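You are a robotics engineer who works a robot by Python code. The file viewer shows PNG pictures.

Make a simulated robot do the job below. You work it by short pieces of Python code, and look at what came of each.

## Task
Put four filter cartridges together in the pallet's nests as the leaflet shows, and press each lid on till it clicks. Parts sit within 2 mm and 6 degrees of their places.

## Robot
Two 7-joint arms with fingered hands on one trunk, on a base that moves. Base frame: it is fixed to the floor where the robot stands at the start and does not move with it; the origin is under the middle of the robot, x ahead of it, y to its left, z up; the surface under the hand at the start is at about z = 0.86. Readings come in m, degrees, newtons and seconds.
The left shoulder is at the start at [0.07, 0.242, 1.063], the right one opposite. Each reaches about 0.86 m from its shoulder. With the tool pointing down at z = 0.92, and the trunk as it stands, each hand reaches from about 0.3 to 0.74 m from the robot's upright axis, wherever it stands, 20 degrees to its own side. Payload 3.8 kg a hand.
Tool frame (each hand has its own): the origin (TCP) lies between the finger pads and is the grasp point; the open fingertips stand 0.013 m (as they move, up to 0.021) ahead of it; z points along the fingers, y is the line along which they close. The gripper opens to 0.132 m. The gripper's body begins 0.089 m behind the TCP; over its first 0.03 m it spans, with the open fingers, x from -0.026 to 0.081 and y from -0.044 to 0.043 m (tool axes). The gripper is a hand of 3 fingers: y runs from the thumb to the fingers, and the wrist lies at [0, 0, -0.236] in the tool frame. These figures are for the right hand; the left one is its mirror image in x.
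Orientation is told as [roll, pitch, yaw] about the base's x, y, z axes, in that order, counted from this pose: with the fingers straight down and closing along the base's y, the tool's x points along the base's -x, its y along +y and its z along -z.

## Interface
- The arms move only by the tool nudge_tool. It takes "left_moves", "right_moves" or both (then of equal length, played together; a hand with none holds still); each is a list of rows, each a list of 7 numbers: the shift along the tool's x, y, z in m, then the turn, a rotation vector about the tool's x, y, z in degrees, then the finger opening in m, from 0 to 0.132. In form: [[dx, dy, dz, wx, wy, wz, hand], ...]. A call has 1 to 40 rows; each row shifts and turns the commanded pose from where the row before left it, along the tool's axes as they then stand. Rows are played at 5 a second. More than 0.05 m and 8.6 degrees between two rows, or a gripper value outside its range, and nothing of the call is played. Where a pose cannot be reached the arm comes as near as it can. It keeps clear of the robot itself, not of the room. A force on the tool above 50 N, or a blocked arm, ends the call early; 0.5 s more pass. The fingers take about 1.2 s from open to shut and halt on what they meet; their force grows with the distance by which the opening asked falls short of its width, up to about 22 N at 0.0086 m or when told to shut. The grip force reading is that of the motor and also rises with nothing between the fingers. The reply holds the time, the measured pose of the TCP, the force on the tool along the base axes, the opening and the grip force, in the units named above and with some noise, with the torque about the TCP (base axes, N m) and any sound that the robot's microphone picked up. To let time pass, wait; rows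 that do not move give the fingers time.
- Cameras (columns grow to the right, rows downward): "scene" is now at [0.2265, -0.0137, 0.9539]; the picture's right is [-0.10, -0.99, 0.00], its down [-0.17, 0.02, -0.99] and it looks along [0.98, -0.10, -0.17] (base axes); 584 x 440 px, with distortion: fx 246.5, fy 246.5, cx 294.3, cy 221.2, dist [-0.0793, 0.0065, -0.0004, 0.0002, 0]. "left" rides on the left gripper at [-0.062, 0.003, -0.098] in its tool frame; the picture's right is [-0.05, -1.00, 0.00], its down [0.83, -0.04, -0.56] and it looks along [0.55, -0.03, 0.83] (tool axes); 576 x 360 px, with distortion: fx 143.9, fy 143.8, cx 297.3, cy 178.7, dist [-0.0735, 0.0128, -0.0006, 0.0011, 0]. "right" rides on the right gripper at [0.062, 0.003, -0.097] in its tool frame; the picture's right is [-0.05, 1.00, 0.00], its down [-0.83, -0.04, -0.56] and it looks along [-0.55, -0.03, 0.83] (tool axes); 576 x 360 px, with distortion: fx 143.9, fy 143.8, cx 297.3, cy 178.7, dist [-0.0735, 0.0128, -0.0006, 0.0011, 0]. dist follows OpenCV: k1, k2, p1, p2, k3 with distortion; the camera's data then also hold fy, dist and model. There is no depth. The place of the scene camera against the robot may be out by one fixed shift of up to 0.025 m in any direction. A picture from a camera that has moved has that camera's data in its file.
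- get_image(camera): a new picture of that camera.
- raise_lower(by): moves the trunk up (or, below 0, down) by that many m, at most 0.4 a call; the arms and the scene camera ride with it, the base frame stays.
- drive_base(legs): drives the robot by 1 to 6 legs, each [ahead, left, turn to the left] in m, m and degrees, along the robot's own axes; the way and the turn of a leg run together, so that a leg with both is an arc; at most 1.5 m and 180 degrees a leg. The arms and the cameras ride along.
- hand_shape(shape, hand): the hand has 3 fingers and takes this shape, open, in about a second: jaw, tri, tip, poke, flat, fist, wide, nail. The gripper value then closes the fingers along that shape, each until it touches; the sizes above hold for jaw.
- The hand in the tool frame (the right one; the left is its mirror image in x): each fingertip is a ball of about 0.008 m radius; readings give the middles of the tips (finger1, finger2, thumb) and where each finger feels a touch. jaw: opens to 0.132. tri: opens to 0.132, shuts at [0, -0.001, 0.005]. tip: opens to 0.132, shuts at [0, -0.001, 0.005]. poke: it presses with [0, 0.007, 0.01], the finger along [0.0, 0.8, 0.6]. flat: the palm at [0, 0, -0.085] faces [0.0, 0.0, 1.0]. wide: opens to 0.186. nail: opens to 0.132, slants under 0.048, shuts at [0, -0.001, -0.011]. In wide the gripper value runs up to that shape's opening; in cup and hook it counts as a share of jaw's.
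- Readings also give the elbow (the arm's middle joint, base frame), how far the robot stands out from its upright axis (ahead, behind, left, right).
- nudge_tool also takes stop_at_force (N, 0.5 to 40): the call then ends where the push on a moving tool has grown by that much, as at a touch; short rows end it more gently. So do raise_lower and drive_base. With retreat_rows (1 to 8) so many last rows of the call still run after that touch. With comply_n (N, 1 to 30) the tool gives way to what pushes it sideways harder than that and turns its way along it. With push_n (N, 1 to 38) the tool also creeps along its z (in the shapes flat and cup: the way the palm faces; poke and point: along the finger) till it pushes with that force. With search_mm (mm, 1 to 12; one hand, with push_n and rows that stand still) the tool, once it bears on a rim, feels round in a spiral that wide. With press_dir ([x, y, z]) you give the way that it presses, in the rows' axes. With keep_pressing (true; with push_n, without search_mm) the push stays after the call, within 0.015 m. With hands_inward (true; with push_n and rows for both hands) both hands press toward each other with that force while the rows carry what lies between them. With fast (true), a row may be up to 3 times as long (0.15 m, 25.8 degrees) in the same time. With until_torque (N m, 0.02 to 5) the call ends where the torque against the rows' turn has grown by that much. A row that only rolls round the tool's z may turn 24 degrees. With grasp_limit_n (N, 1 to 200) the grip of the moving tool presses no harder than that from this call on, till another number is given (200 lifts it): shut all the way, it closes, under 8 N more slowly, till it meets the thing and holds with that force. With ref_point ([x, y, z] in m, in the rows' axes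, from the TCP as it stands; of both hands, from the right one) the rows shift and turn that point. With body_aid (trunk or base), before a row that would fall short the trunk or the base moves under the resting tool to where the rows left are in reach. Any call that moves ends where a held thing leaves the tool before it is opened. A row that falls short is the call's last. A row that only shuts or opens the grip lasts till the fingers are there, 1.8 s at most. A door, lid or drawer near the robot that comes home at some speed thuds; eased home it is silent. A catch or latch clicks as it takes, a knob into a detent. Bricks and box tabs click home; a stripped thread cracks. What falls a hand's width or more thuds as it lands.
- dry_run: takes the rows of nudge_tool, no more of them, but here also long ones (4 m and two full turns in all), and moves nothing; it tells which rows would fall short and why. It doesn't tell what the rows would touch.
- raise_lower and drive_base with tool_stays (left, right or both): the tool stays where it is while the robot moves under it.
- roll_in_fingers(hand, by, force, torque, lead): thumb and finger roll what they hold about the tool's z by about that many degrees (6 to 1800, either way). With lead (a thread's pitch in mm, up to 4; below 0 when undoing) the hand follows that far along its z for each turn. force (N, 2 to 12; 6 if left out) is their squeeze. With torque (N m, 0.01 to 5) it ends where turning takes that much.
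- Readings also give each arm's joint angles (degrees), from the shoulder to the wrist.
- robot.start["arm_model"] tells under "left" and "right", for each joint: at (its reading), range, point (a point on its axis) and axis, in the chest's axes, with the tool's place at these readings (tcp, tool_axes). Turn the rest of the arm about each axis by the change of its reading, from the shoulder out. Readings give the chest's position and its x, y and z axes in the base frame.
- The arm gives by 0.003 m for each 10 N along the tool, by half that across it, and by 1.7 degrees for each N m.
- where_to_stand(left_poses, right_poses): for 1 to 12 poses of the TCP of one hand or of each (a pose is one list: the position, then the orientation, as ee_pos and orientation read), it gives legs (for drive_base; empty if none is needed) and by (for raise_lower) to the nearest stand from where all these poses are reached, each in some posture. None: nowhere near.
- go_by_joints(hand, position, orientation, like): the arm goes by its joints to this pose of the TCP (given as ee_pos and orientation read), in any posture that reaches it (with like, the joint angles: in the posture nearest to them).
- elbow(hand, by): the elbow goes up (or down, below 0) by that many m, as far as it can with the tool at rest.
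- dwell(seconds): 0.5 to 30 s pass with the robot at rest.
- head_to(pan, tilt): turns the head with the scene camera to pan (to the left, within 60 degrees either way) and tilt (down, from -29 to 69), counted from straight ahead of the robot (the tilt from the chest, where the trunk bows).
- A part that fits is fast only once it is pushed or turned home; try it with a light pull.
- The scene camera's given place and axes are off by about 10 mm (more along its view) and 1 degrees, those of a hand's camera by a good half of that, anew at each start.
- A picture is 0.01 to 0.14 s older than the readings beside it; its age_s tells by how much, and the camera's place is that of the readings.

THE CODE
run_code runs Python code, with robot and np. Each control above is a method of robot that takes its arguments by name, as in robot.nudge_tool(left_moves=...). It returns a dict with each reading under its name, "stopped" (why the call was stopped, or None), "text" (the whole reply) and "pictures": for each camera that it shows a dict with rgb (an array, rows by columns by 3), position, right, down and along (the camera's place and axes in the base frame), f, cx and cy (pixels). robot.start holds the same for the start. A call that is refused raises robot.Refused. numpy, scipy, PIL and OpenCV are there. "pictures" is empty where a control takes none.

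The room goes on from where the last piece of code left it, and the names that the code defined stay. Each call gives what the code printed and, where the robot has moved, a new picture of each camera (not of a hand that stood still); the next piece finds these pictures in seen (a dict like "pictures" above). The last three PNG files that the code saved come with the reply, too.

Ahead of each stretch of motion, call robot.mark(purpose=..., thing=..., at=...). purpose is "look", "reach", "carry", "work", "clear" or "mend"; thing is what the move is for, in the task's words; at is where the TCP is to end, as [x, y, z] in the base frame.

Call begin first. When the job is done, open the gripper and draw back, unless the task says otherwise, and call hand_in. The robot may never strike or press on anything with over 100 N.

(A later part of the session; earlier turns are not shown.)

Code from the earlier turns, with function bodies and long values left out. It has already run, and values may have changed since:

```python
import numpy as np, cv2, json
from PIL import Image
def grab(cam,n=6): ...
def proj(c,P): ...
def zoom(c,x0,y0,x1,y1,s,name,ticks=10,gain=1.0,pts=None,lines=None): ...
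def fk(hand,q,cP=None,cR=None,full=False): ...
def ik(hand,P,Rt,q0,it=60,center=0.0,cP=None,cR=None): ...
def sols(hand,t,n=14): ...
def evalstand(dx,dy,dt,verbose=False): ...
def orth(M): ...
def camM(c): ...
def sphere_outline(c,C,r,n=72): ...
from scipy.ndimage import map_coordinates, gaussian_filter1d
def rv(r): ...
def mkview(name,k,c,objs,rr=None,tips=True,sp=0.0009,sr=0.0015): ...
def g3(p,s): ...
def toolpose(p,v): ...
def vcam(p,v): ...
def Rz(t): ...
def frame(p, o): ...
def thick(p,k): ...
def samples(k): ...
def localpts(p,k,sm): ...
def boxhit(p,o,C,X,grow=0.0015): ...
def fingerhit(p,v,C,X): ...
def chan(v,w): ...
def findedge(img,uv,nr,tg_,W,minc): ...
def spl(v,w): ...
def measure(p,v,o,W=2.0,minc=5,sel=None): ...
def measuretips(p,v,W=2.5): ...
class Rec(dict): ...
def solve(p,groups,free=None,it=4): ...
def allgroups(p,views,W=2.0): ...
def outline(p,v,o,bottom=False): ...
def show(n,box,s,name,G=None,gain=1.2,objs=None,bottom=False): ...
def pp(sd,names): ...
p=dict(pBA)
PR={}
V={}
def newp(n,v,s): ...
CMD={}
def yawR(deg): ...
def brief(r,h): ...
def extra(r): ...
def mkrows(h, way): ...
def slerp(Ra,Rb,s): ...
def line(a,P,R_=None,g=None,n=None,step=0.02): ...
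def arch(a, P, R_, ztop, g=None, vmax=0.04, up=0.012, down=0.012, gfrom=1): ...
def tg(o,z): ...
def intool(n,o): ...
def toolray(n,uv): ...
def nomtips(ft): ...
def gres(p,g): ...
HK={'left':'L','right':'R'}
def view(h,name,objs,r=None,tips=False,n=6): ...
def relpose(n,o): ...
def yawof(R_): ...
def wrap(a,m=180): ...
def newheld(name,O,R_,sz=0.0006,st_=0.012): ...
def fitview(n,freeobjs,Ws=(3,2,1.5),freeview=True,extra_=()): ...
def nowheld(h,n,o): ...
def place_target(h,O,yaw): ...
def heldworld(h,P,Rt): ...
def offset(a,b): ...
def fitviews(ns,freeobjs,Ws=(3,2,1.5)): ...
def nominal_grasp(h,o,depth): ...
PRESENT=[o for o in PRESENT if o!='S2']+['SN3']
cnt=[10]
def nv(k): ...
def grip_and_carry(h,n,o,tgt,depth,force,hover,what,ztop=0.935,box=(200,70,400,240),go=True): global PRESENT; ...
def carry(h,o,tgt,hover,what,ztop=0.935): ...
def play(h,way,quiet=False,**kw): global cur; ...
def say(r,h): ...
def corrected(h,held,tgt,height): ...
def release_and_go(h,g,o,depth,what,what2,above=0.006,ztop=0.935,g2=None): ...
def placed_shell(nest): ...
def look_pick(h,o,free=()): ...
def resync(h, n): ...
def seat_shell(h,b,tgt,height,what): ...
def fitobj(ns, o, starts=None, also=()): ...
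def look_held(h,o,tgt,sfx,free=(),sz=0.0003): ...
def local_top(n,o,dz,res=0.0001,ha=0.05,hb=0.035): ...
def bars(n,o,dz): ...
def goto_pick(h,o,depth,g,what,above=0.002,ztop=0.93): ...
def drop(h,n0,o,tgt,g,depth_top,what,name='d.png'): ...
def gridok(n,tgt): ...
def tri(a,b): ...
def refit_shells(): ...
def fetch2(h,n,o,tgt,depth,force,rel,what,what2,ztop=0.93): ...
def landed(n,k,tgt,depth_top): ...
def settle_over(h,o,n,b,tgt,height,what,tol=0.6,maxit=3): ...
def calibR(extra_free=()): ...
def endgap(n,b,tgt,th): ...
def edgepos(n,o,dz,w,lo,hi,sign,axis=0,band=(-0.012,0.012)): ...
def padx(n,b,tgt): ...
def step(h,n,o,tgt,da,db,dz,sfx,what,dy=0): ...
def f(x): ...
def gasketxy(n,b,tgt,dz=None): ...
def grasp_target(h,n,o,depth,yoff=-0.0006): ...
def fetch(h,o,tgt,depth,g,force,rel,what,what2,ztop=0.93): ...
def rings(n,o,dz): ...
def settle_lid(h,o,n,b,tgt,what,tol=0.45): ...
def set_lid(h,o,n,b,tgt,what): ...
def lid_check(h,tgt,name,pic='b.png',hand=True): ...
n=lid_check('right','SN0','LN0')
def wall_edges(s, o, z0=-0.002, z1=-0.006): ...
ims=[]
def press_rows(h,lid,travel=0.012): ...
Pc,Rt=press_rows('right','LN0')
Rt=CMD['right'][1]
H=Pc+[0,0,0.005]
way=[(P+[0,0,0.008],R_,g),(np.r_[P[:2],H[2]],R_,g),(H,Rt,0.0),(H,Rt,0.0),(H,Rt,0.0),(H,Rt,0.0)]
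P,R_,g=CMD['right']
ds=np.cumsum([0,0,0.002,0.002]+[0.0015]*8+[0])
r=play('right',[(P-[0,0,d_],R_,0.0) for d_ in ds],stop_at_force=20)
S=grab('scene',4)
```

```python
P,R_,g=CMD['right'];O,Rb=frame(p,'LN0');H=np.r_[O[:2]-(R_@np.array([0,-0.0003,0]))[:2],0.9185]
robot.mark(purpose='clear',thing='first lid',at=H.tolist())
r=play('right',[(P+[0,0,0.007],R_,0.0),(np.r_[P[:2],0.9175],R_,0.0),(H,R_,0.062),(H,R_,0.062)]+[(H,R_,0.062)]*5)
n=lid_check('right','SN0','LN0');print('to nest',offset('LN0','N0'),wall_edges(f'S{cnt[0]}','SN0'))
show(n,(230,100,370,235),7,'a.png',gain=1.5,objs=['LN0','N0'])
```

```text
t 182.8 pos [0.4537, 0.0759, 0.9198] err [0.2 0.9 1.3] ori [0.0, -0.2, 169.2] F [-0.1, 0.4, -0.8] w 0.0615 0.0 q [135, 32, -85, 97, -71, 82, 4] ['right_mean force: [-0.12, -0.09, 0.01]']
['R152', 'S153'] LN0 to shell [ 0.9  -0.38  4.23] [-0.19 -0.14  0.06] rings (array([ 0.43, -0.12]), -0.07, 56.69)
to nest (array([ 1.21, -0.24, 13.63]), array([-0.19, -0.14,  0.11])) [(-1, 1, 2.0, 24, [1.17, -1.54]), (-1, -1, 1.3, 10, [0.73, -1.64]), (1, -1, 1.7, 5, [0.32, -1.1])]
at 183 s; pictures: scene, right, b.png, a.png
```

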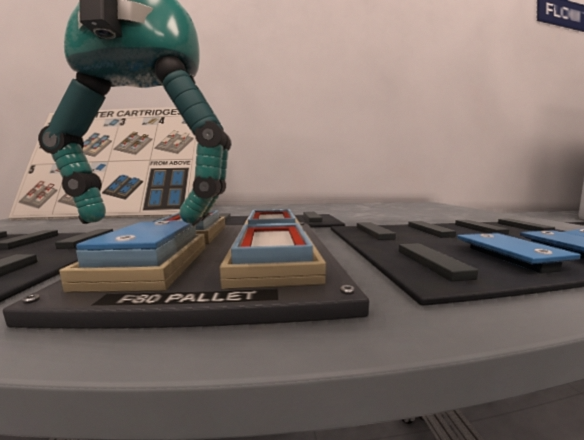

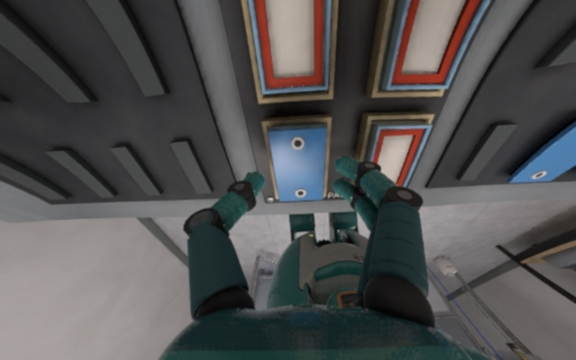

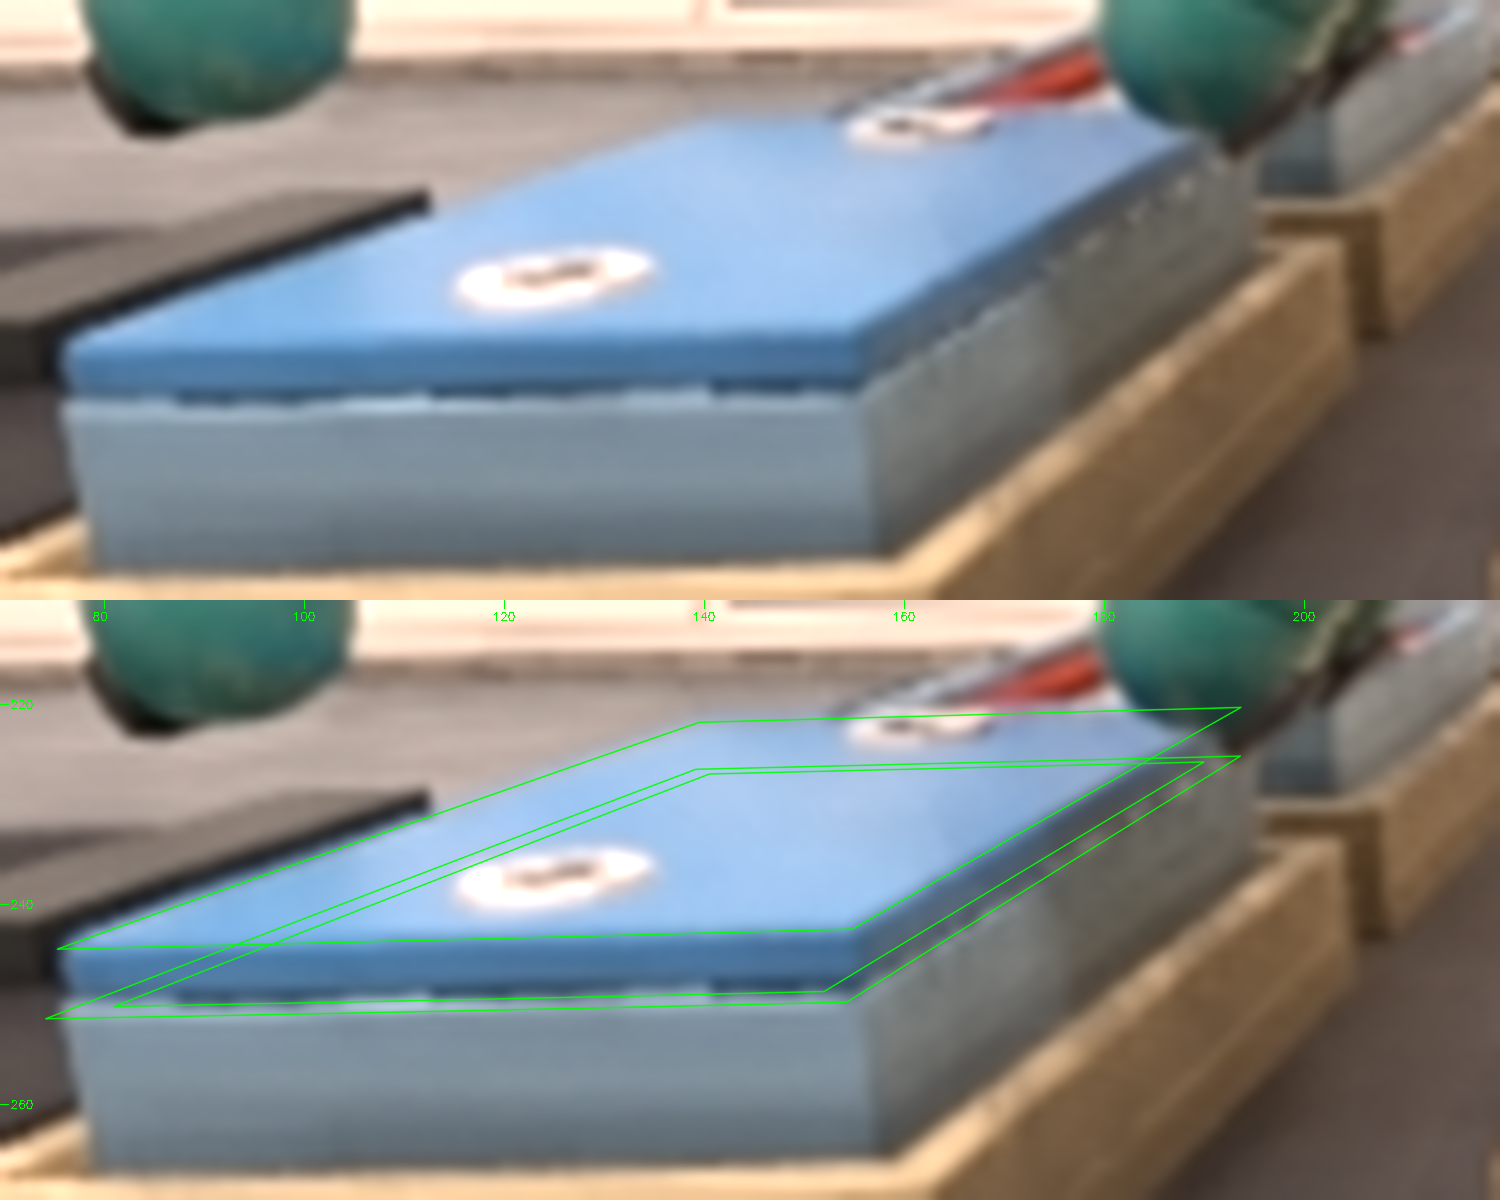

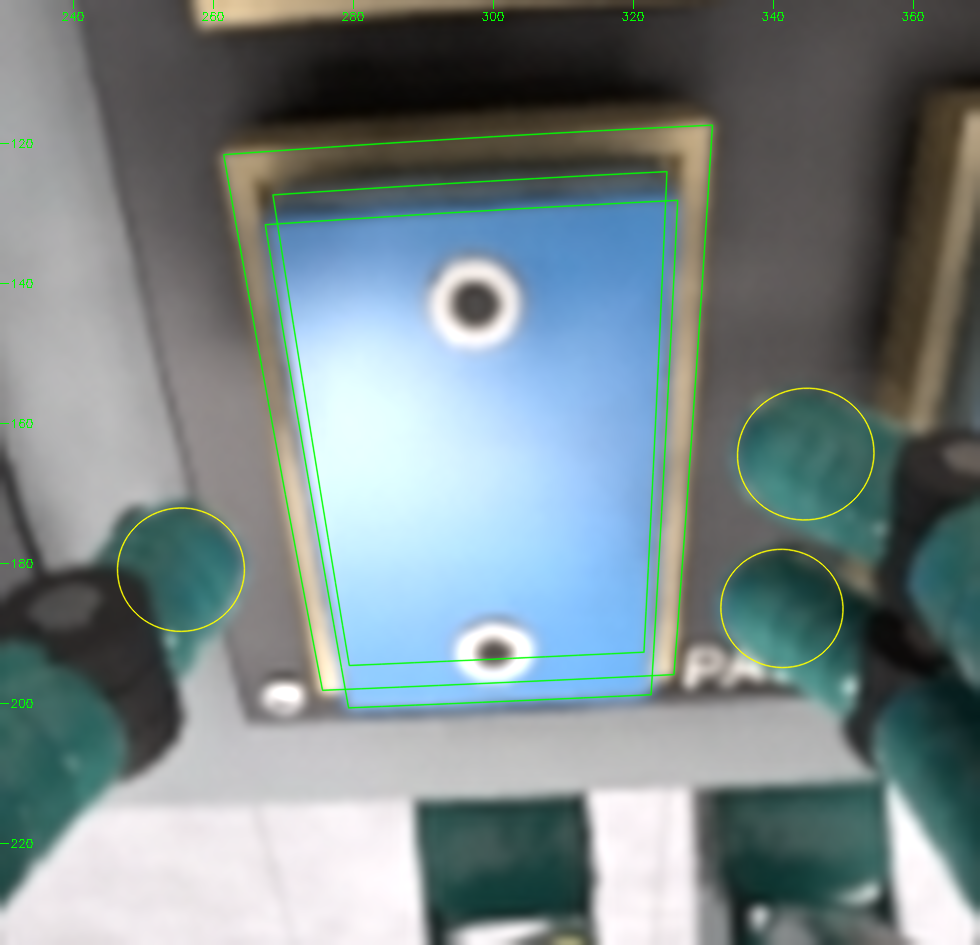

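```python
resync('right',n)
Pg,Rg=grasp_target('right',n,'LN0',0.0005,yoff=0.0)
robot.mark(purpose='reach',thing='edge of the first lid, for a light pull',at=Pg.tolist())
g=CMD['right'][2];way=line(CMD['right'],Pg,Rg,n=3);way+=[way[-1],(Pg,Rg,0.0)]
r=play('right',way,grasp_limit_n=3)
n=nv('R');view('right',n,PRESENT+['LN0']);PR['LN0z']=(p['LN0z'],0.0001);PR['LN0u']=PR['LN0w']=(0,0.002);fitviews([n],['LN0']);nowheld('right',n,'LN0');print(intool(n,'LN0'),offset('LN0','N0'))
resync('right',n);P,R_,_=CMD['right'];d=offset('LN0','N0')[0];Pn=P+frame(p,'N0')[1]@np.array([-0.65*d[0],-0.65*d[1],3.0])*1e-3
robot.mark(purpose='work',thing='light pull on the first lid',at=Pn.tolist())
r=play('right',[((P+Pn)/2,R_,0.0),(Pn,R_,0.0),(Pn,R_,0.0),(Pn,R_,0.0)])
n,s,b=look_held('right','L0','N0','h');print(rings(n,'N0',offset(b,'N0')[0][2]*1e-3))
```

```text
t 185.0 pos [0.4539, 0.0761, 0.9031] err [ 0.2  1.  -0.7] ori [-0.1, -0.2, 169.2] F [0.0, -0.4, -0.2] w 0.0465 3.5 q [134, 31, -86, 98, -73, 80, 4] ['right_mean force: [-0.27, 0.18, -0.15]', 'right_touch: [[0.0119, 0.0252, 0.0055], [-0.0119, 0.0254, 0.0056], [0.0005, -0.0256, 0.0033]]']
(array([-0.48, -0.34,  3.31]), array([-0.1 ,  0.29, -0.49])) (array([ 1.19,  0.22, 13.55]), array([0.01, 0.02, 0.39]))
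t 185.9 pos [0.4523, 0.0759, 0.907] err [-0.9  0.7  1.1] ori [-0.1, -0.2, 169.2] F [0.6, -0.1, -1.7] w 0.0464 3.4 q [134, 31, -85, 98, -73, 81, 4] ['right_mean force: [-0.22, 0.0, -0.53]', 'right_touch: [[0.0125, 0.0246, 0.0065], [-0.0122, 0.0255, 0.0058], [-0.0004, -0.0247, 0.004]]']
R155 S156 in hand (array([-0.67, -0.27,  3.88]), array([-0.07,  0.57, -0.27])) to target (array([-0.35, -0.71, 16.06]), array([ 0.03, -0.3 ,  0.19]))
(array([-0.71, -0.54]), 0.11, 56.43)
at 186 s; pictures: scene, right, b.png, c.png
```

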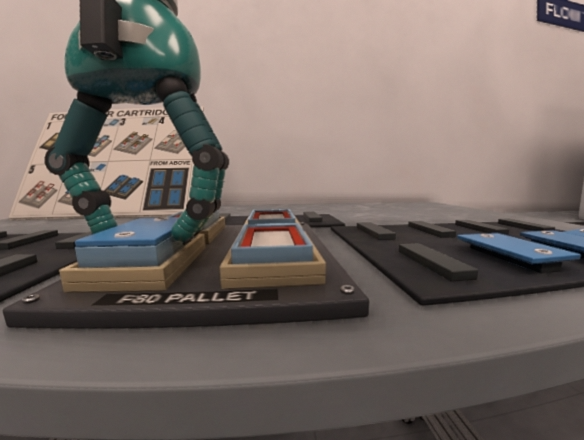

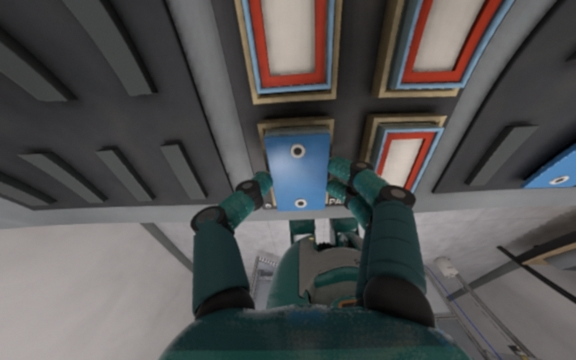

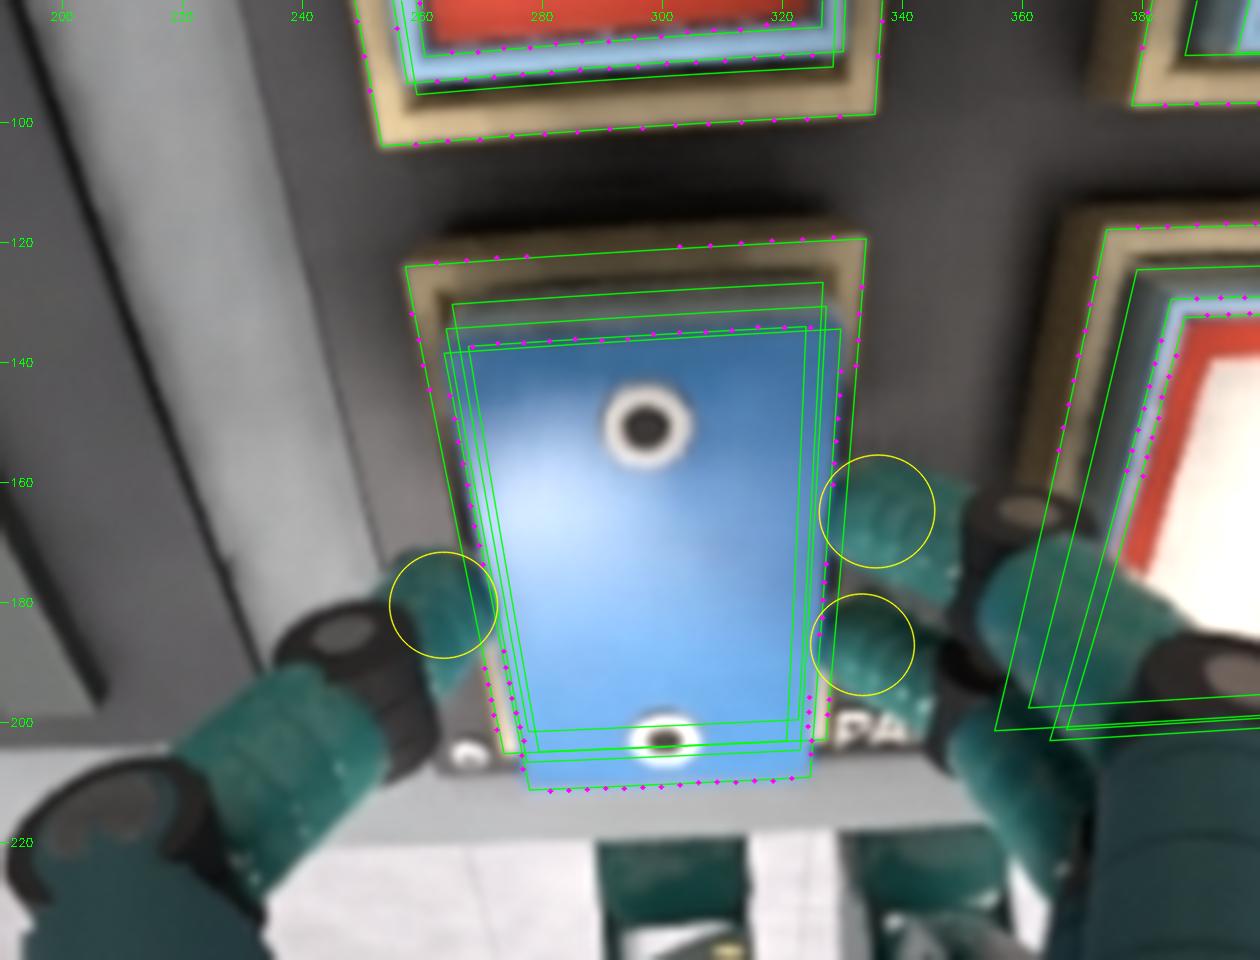

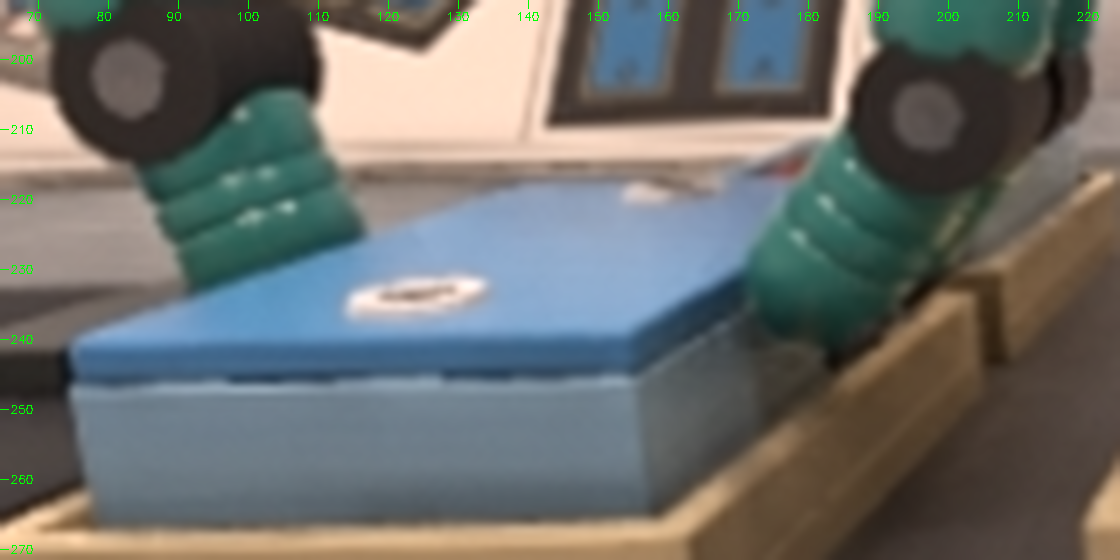

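```python
resync('right',n);P,R_,_=CMD['right'];Pn=P+frame(p,'N0')[1]@np.array([0,0.35,-2.1])*1e-3
robot.mark(purpose='carry',thing='first cartridge back onto its nest floor',at=Pn.tolist())
r=play('right',[(Pn,R_,0.0),(Pn,R_,0.0)])
robot.mark(purpose='clear',thing='first cartridge',at=(Pn+[0,0,0.02]).tolist())
r=play('right',[(Pn,R_,0.062)])
PRESENT=[o for o in PRESENT if o!='SN0']
n=lid_check('right','N0','LN0') if False else None
def cart_check(h,i,hand=True):
    name=f'LN{i}';O,Rb=frame(p,f'N{i}');newheld(name,O+[0,0,0.0136],Rb,sz=0.001,st_=0.01);objs=[o for o in PRESENT if o not in(name,f'SN{i}')]+[name]
    n=nv(HK[h]);view(h,n,objs);s=nv('S');mkview(s,'S',grab('scene',6),objs)
    fitviews([n,s],[name],Ws=(3,2,1.5));d,a=offset(name,f'N{i}');print(n,s,name,'to nest',d,a,'rings',rings(n,f'N{i}',d[2]*1e-3));return n
n=cart_check('right',0);PRESENT.append('LN0');resync('right',n)
n=goto_pick('right','L1',0.0013,0.064,'second lid',above=0.004)
d,a=intool(n,'L1');assert abs(d[0])<5 and abs(d[1])<5.5
grip_and_carry('right',n,'L1','SN2',0.0013,6,0,'second lid',go=False)
n,s,b=carry('right','L1','SN2',0.009,'second lid to the far left shell',ztop=0.933)
n,b,ok=settle_lid('right','L1',n,b,'SN2','second lid onto the far left shell');print(ok)
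```

```text
t 186.4 pos [0.4533, 0.0764, 0.9041] err [0.7 1.4 0.2] ori [0.0, -0.2, 169.2] F [-0.6, 0.3, -0.6] w 0.0464 2.6 q [134, 31, -86, 98, -73, 80, 4] ['right_touch: [[0.0122, 0.025, 0.0063], [-0.0122, 0.0246, 0.0064], [-0.0003, -0.0246, 0.0036]]']
t 187.6 pos [0.4531, 0.0765, 0.9043] err [0.5 1.5 0.4] ori [-0.1, -0.2, 169.2] F [-0.2, 0.2, 0.0] w 0.0611 0.1 q [134, 31, -86, 98, -73, 80, 4] ['right_mean force: [0.06, 0.15, -0.35]']
R157 S158 LN0 to nest [ 0.03  0.73 13.46] [-0.15  0.09 -0.  ] rings (array([-0.51,  0.82]), 0.08, 56.9)
t 190.7 pos [0.3898, -0.2251, 0.8867] err [ 1.2  2.  -0.6] ori [0.0, -0.2, 169.2] F [0.1, 0.7, -0.5] w 0.0634 0.0 q [122, 87, -87, 131, -78, 80, -20] []
R159 S160 L1 in tool (array([ 0.49, -0.71,  6.34]), array([-0.09,  0.03,  0.05]))
t 192.3 pos [0.3894, -0.2257, 0.8835] err [1.1 1.3 0.2] ori [0.0, -0.2, 169.2] F [1.0, -0.5, 0.2] w 0.0456 5.8 q [122, 87, -87, 131, -78, 80, -20] ['right_mean force: [-0.2, 0.13, 0.0]', 'right_touch: [[0.0119, 0.0249, 0.0046], [-0.011, 0.0251, 0.0055], [0.0002, -0.0253, 0.0044]]']
in hand (array([ 0.66, -0.81,  3.26]), array([-0.21,  0.04,  0.43]))
t 195.6 pos [0.5591, 0.0552, 0.9086] err [0.3 0.8 0.9] ori [-0.3, -0.1, 169.7] F [-0.8, -0.1, -0.2] w 0.0457 6.1 q [131, 27, -86, 74, -73, 85, -17] ['right_touch: [[0.0118, 0.025, 0.0052], [-0.0106, 0.025, 0.0052], [-0.0001, -0.025, 0.0042]]']
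R162 S163 in hand (array([ 0.73, -0.38,  3.08]), array([-0.21, -0.6 , -0.03])) to target (array([-0.31, -0.79,  9.54]), array([-0.16,  0.7 ,  0.24]))
lid offset [-0.53 -0.73] 0.11 height 9.54 tilt [-0.16  0.7 ]
t 196.1 pos [0.5602, 0.0555, 0.9068] err [1.4 1.  1. ] ori [-0.3, -0.1, 169.7] F [0.1, 0.4, -0.4] w 0.0457 5.8 q [131, 27, -86, 73, -73, 85, -17] ['right_touch: [[0.0119, 0.025, 0.0051], [-0.0111, 0.0253, 0.0053], [-0.0002, -0.0253, 0.0039]]']
R164 S165 in hand (array([-0.19, -0.48,  3.31]), array([-0.2 , -0.38,  0.18])) to target (array([0.06, 0.17, 7.17]), array([-0.14,  0.46,  0.02]))
lid offset [0.22 0.18] -0.0 height 7.17 tilt [-0.14  0.46]
True
at 196 s; pictures: scene, right, a.png, b.png, c.png
```

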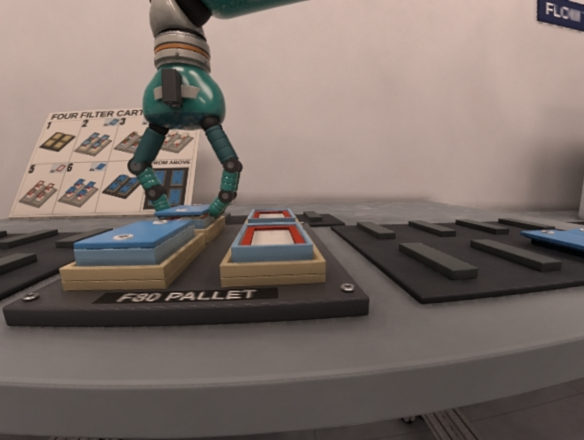

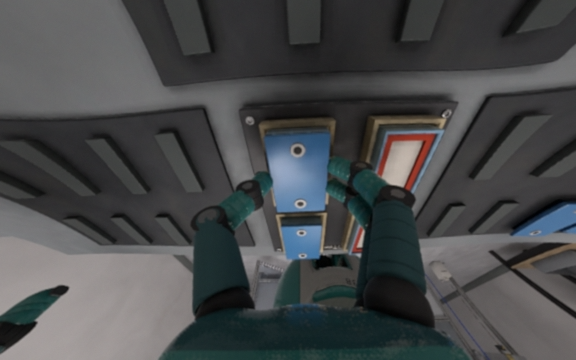

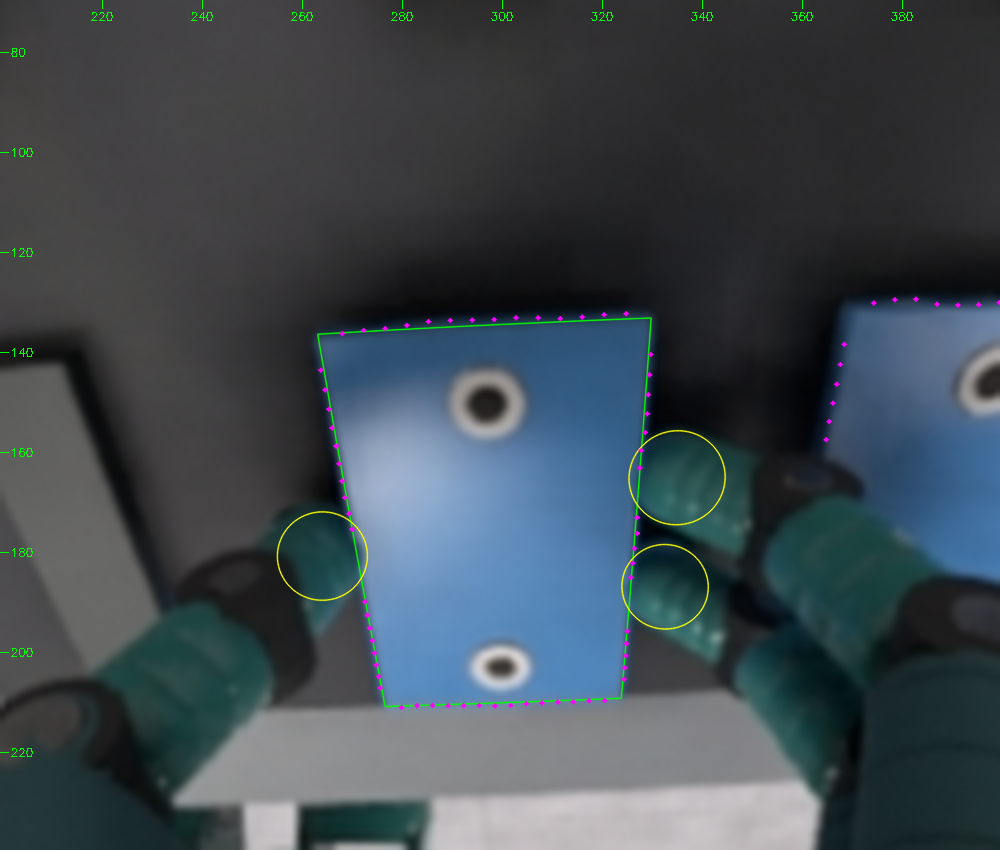

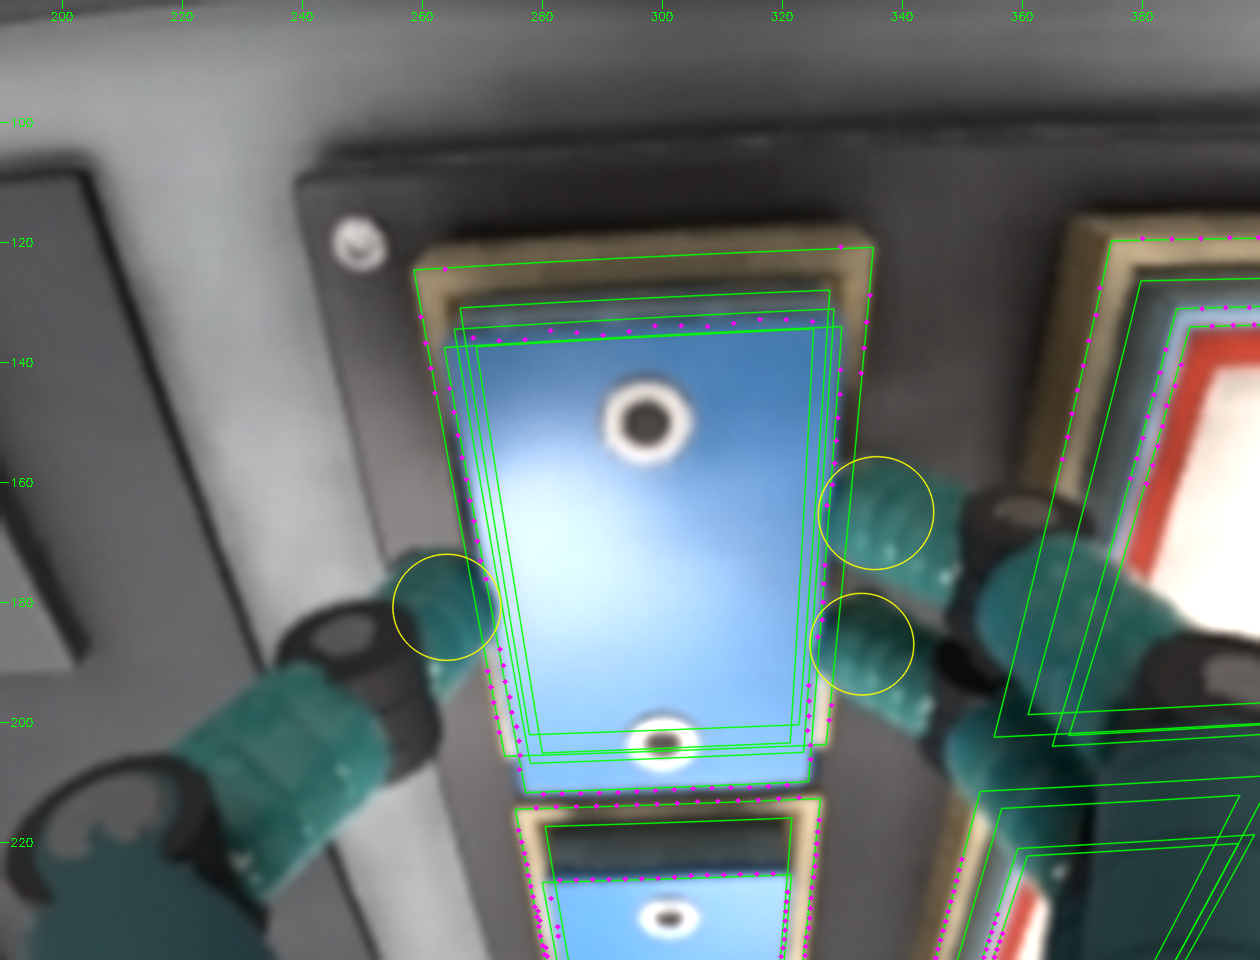

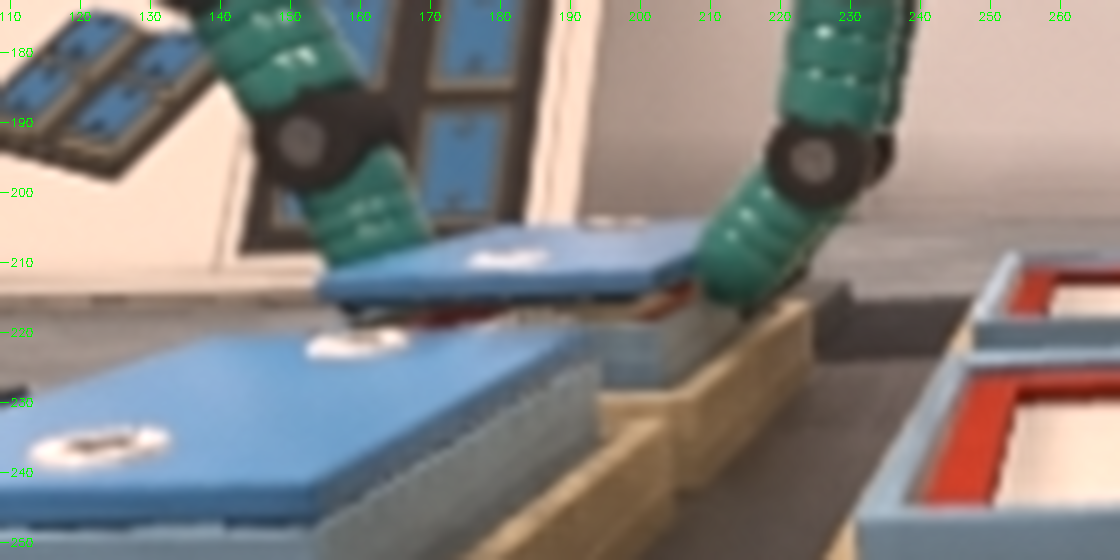

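```python
resync('right',n)
P_,R_c,_=CMD['right']
robot.mark(purpose='carry',thing='lid onto the far-left shell',at=P_.tolist())
r=play('right',[(P_,R_c,0.060),(P_,R_c,0.060)])
n=lid_check('right','SN2','LN2')
show(n,(190,80,400,240),6,'a.png',None,gain=1.5)
```

```text
t 197.5 pos [0.5601, 0.0555, 0.907] err [0.3 0.7 1.1] ori [-0.3, -0.1, 169.7] F [-0.9, -0.6, -0.5] w 0.0593 0.0 q [131, 27, -86, 73, -73, 85, -17] ['right_mean force: [0.04, -0.06, -0.14]']
['R166', 'S167'] LN2 to shell [-0.13  0.66  4.84] [-0.05  0.06 -0.23] rings (array([-0.66,  0.83]), -0.23, 56.69)
at 198 s; pictures: scene, right, b.png, a.png
```

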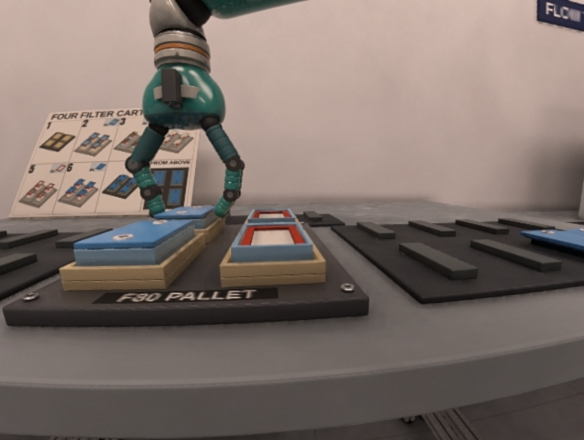

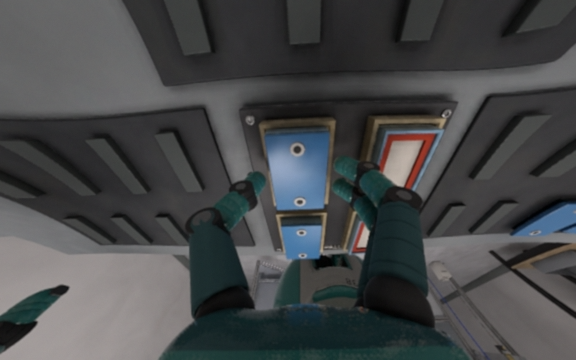

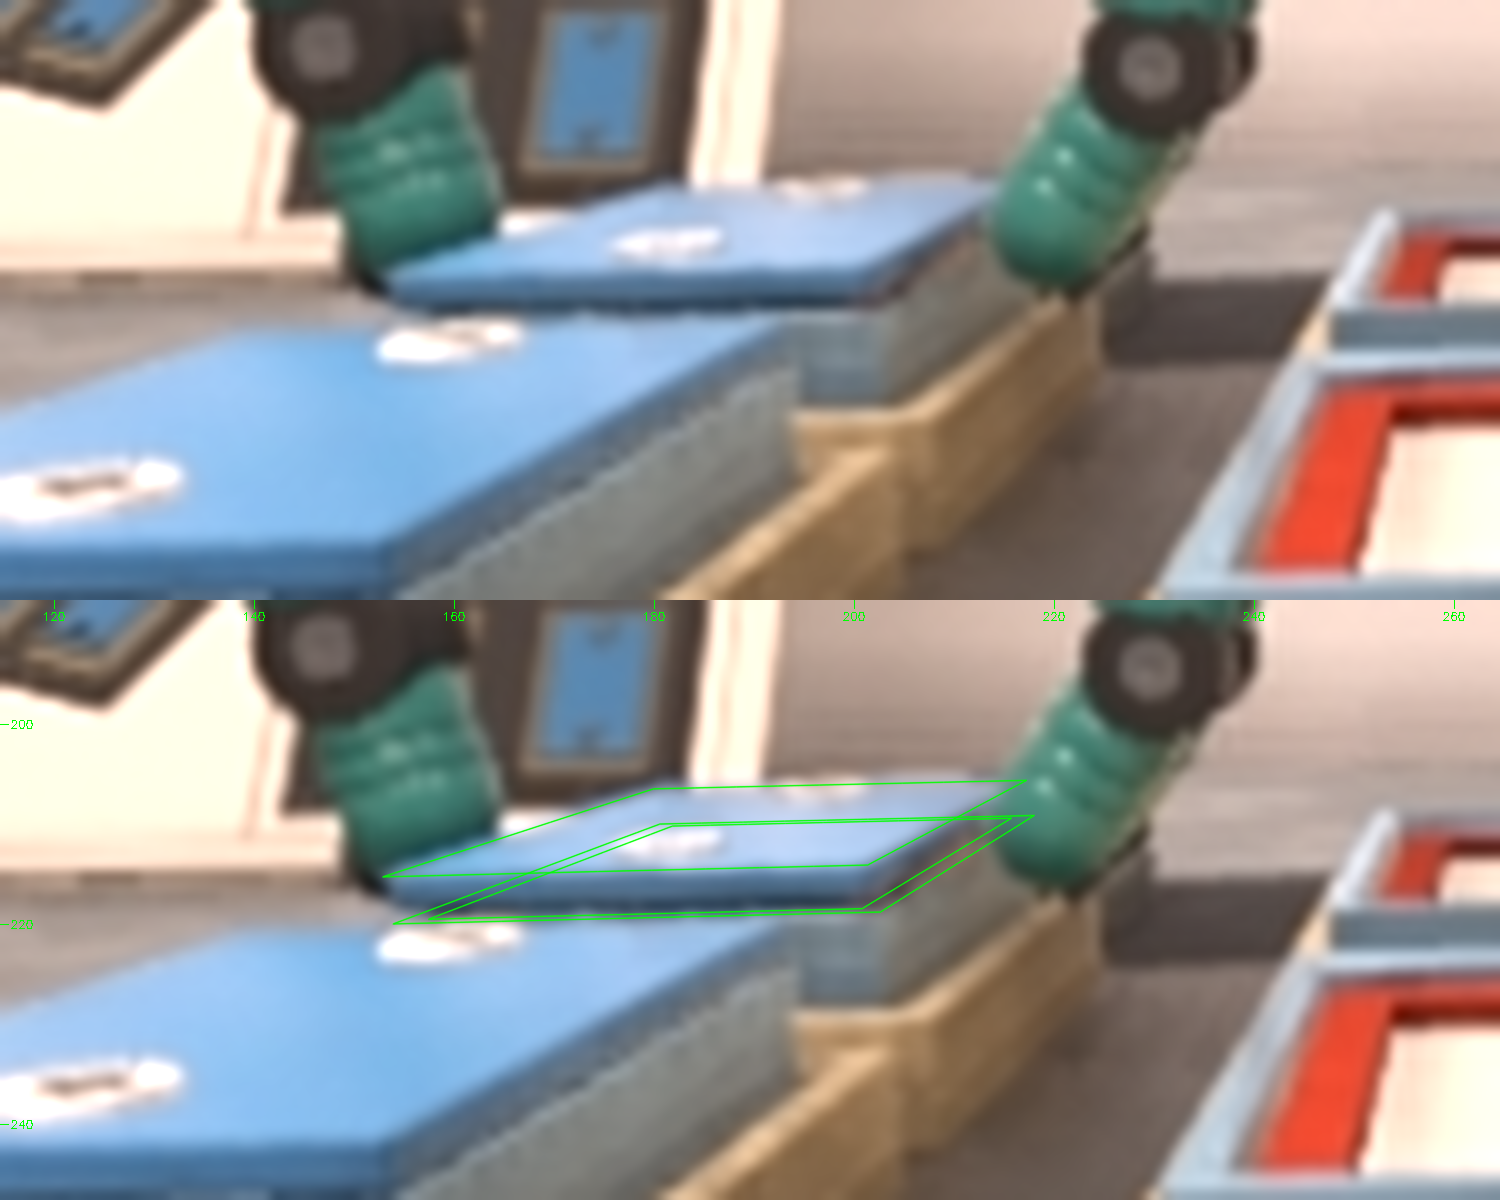

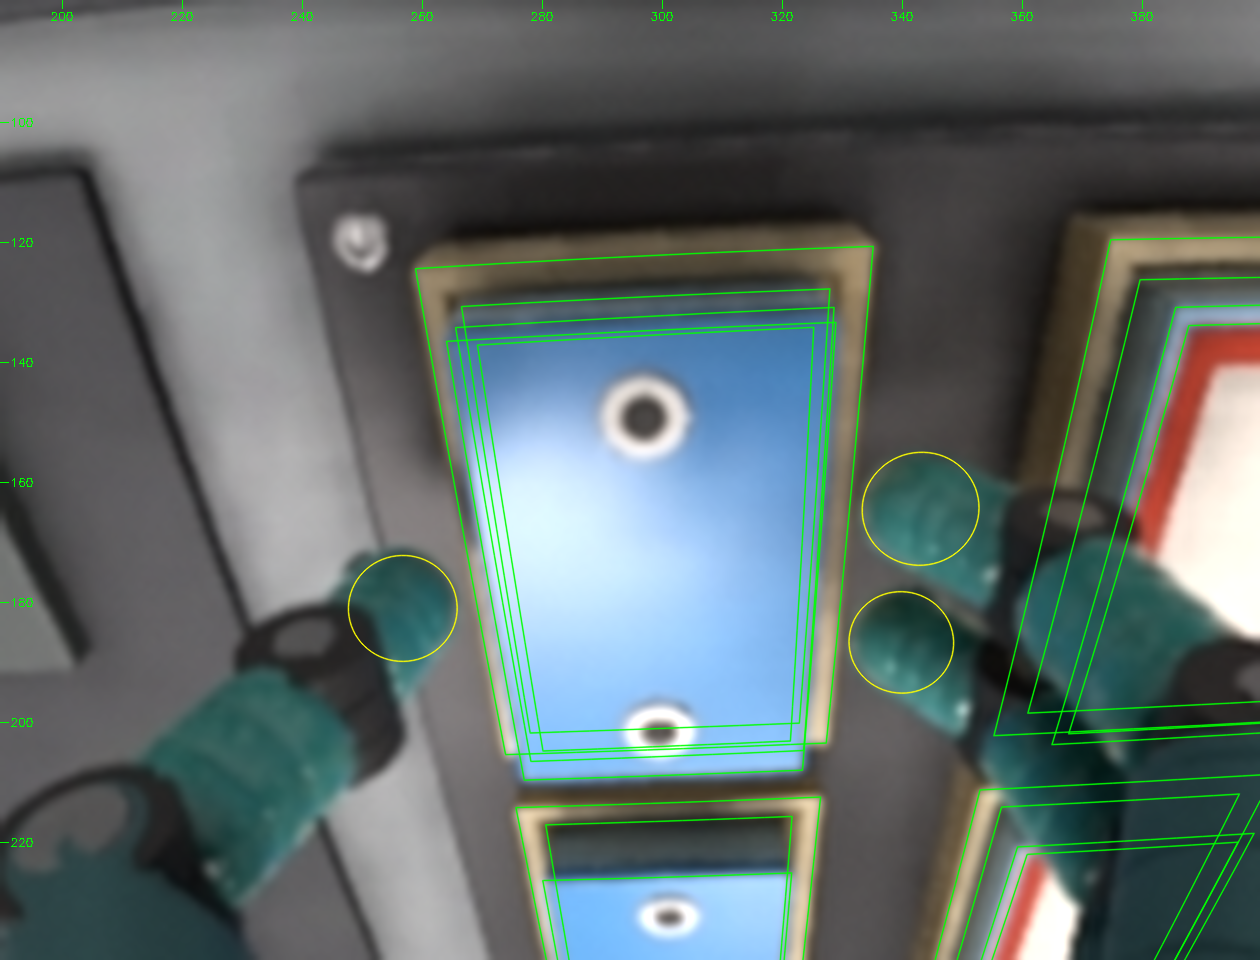

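```python
def press_lid(h,n,lid,what,g0):
    resync(h,n);P0,R0_,g=CMD[h]
    O,R_=frame(p,lid);Rt=R0_ if abs(wrap(yawof(R_)+180-yawof(R0_)))<2 and R0_[2,2]<-0.9998 else yawR(yawof(R_)+180)
    Pc=O-Rt@np.array([0,0.002,0.0145]);Ph=Pc+[0,0,0.0055]
    robot.mark(purpose='reach',thing=what,at=Ph.tolist())
    up=Ph[2]-P0[2]
    way=[(P0+[0,0,up*0.5],R0_,g),(np.r_[(P0[:2]+Ph[:2])/2,Ph[2]+0.001],Rt,g),(Ph+[0,0,0.001],Rt,g),(Ph,Rt,0.0)]
    r=play(h,way,grasp_limit_n=200)
    n2=nv(HK[h]);view(h,n2,[o for o in PRESENT if o!=lid]+[lid])
    print('tips',r.get(h+'_fingertips'),'target',Ph.round(4))
    return r,Ph,Rt,n2
r,Ph,Rt_,n2=press_lid('right',n,'LN2','lid of the far-left cartridge',0.06)
print(r['text'])
print(frame(p,'LN2')[0])
```

```text
t 198.8 pos [0.56, 0.0594, 0.92] err [ 0.1  1.7 -0.3] ori [-0.2, 0.0, 170.1] F [-0.1, -0.6, -0.1] w 0.0432 0.0 q [132, 27, -85, 73, -72, 86, -17] []
tips [[0.0127, 0.0302, 0.0048], [-0.0123, 0.0304, 0.0057], [0.0005, -0.0311, 0.0038]] target [0.5599 0.0577 0.9203]
t: 198.8
left_ee_pos: [0.5276, 0.3619, 0.9708]
left_orientation: [0.1, 0.1, -10.9]
left_contact_force: [-0.2, 0.1, -0.5]
left_torque: [-0.02, -0.01, -0.03]
left_grip_width: 0.0478
left_finger_force: 0.1
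left_shape: jaw
left_fingertips: [[-0.0123, 0.0336, 0.0058], [0.0117, 0.0318, 0.0062], [-0.0004, -0.0336, 0.0052]]
left_joint angles: [99.4, 103.5, -55.1, 112.9, -71.1, 98.0, -52.9]
left_elbow: [0.3105, 0.5575, 1.1587]
right_ee_pos: [0.56, 0.0594, 0.92]
right_orientation: [-0.2, 0.0, 170.1]
right_contact_force: [-0.1, -0.6, -0.1]
right_torque: [-0.01, 0.0, -0.01]
right_grip_width: 0.0432
right_finger_force: 0.0
right_shape: jaw
right_fingertips: [[0.0127, 0.0302, 0.0048], [-0.0123, 0.0304, 0.0057], [0.0005, -0.0311, 0.0038]]
right_joint angles: [132.1, 26.9, -85.4, 72.6, -72.3, 86.5, -17.4]
right_elbow: [0.3984, -0.1917, 1.1619]
right joints allow a turn about the tool's z of: [220.0, -150.0]
trunk travel left (down, up): [-0.371, 0.111]
robot x, y, heading: [0.035, 0.0702, -10.1]
stands out: [0.6, 0.28, 0.608, 0.3]
chest position: [0.0808, 0.0581, 1.0697]
chest axes: [[0.8749, -0.1579, -0.4579], [0.1776, 0.9841, 0.0], [0.4506, -0.0813, 0.889]]
head pan, tilt: [-5.9, 9.7]
[0.55959165 0.05577912 0.90026245]
at 199 s; pictures: scene, right
```

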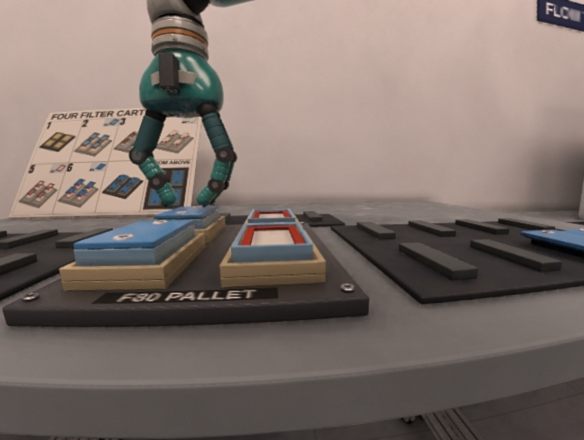

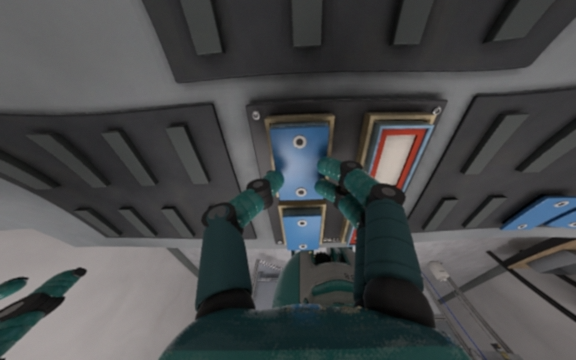

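```python
def do_press(h,what):
    P0,Rt,_=CMD[h];dz=np.cumsum([0,0,.002,.002]+[.0015]*8+[0])
    robot.mark(purpose='work',thing=what,at=(P0-[0,0,0.007]).tolist())
    r=play(h,[(P0-[0,0,d],Rt,0.0) for d in dz],stop_at_force=20)
    print([l for l in r['text'].split('\n') if not l.startswith('left')][:14])
    return r
r=do_press('right','press the far-left lid till it clicks')
print(CMD['right'][0])
u,w=proj(vcam(p,V['S167']),frame(p,'SN2')[0]).astype(int)
zoom(grab('scene',4),u-75,w-35,u+75,w+35,8,'b.png',gain=1.5)
```

```text
t 202.1 pos [0.5606, 0.0574, 0.9117] err [ 0.7 -0.3  7.4] ori [-0.3, 0.1, 170.1] F [0.5, -3.9, 16.5] w 0.0 21.9 q [131, 27, -86, 73, -73, 86, -17] ['heard: snap']
['t: 202.1', 'right_ee_pos: [0.5606, 0.0574, 0.9117]', 'right_orientation: [-0.3, 0.1, 170.1]', 'right_contact_force: [0.5, -3.9, 16.5]', 'right_torque: [0.02, 0.11, 0.03]', 'right_grip_width: 0.0', 'right_finger_force: 21.9', 'right_shape: jaw', 'right_fingertips: [[0.0114, 0.003, 0.0029], [-0.0125, 0.0016, 0.0034], [0.0007, -0.0009, 0.0019]]', 'right_joint angles: [131.2, 26.8, -85.7, 72.9, -73.1, 85.7, -17.3]', 'right_elbow: [0.3972, -0.192, 1.1613]', "right joints allow a turn about the tool's z of: [220.0, -150.0]", 'trunk travel left (down, up): [-0.371, 0.111]', 'robot x, y, heading: [0.0351, 0.0701, -10.1]']
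[0.55994075 0.05774842 0.90426245]
at 202 s; pictures: scene, right, b.png
```

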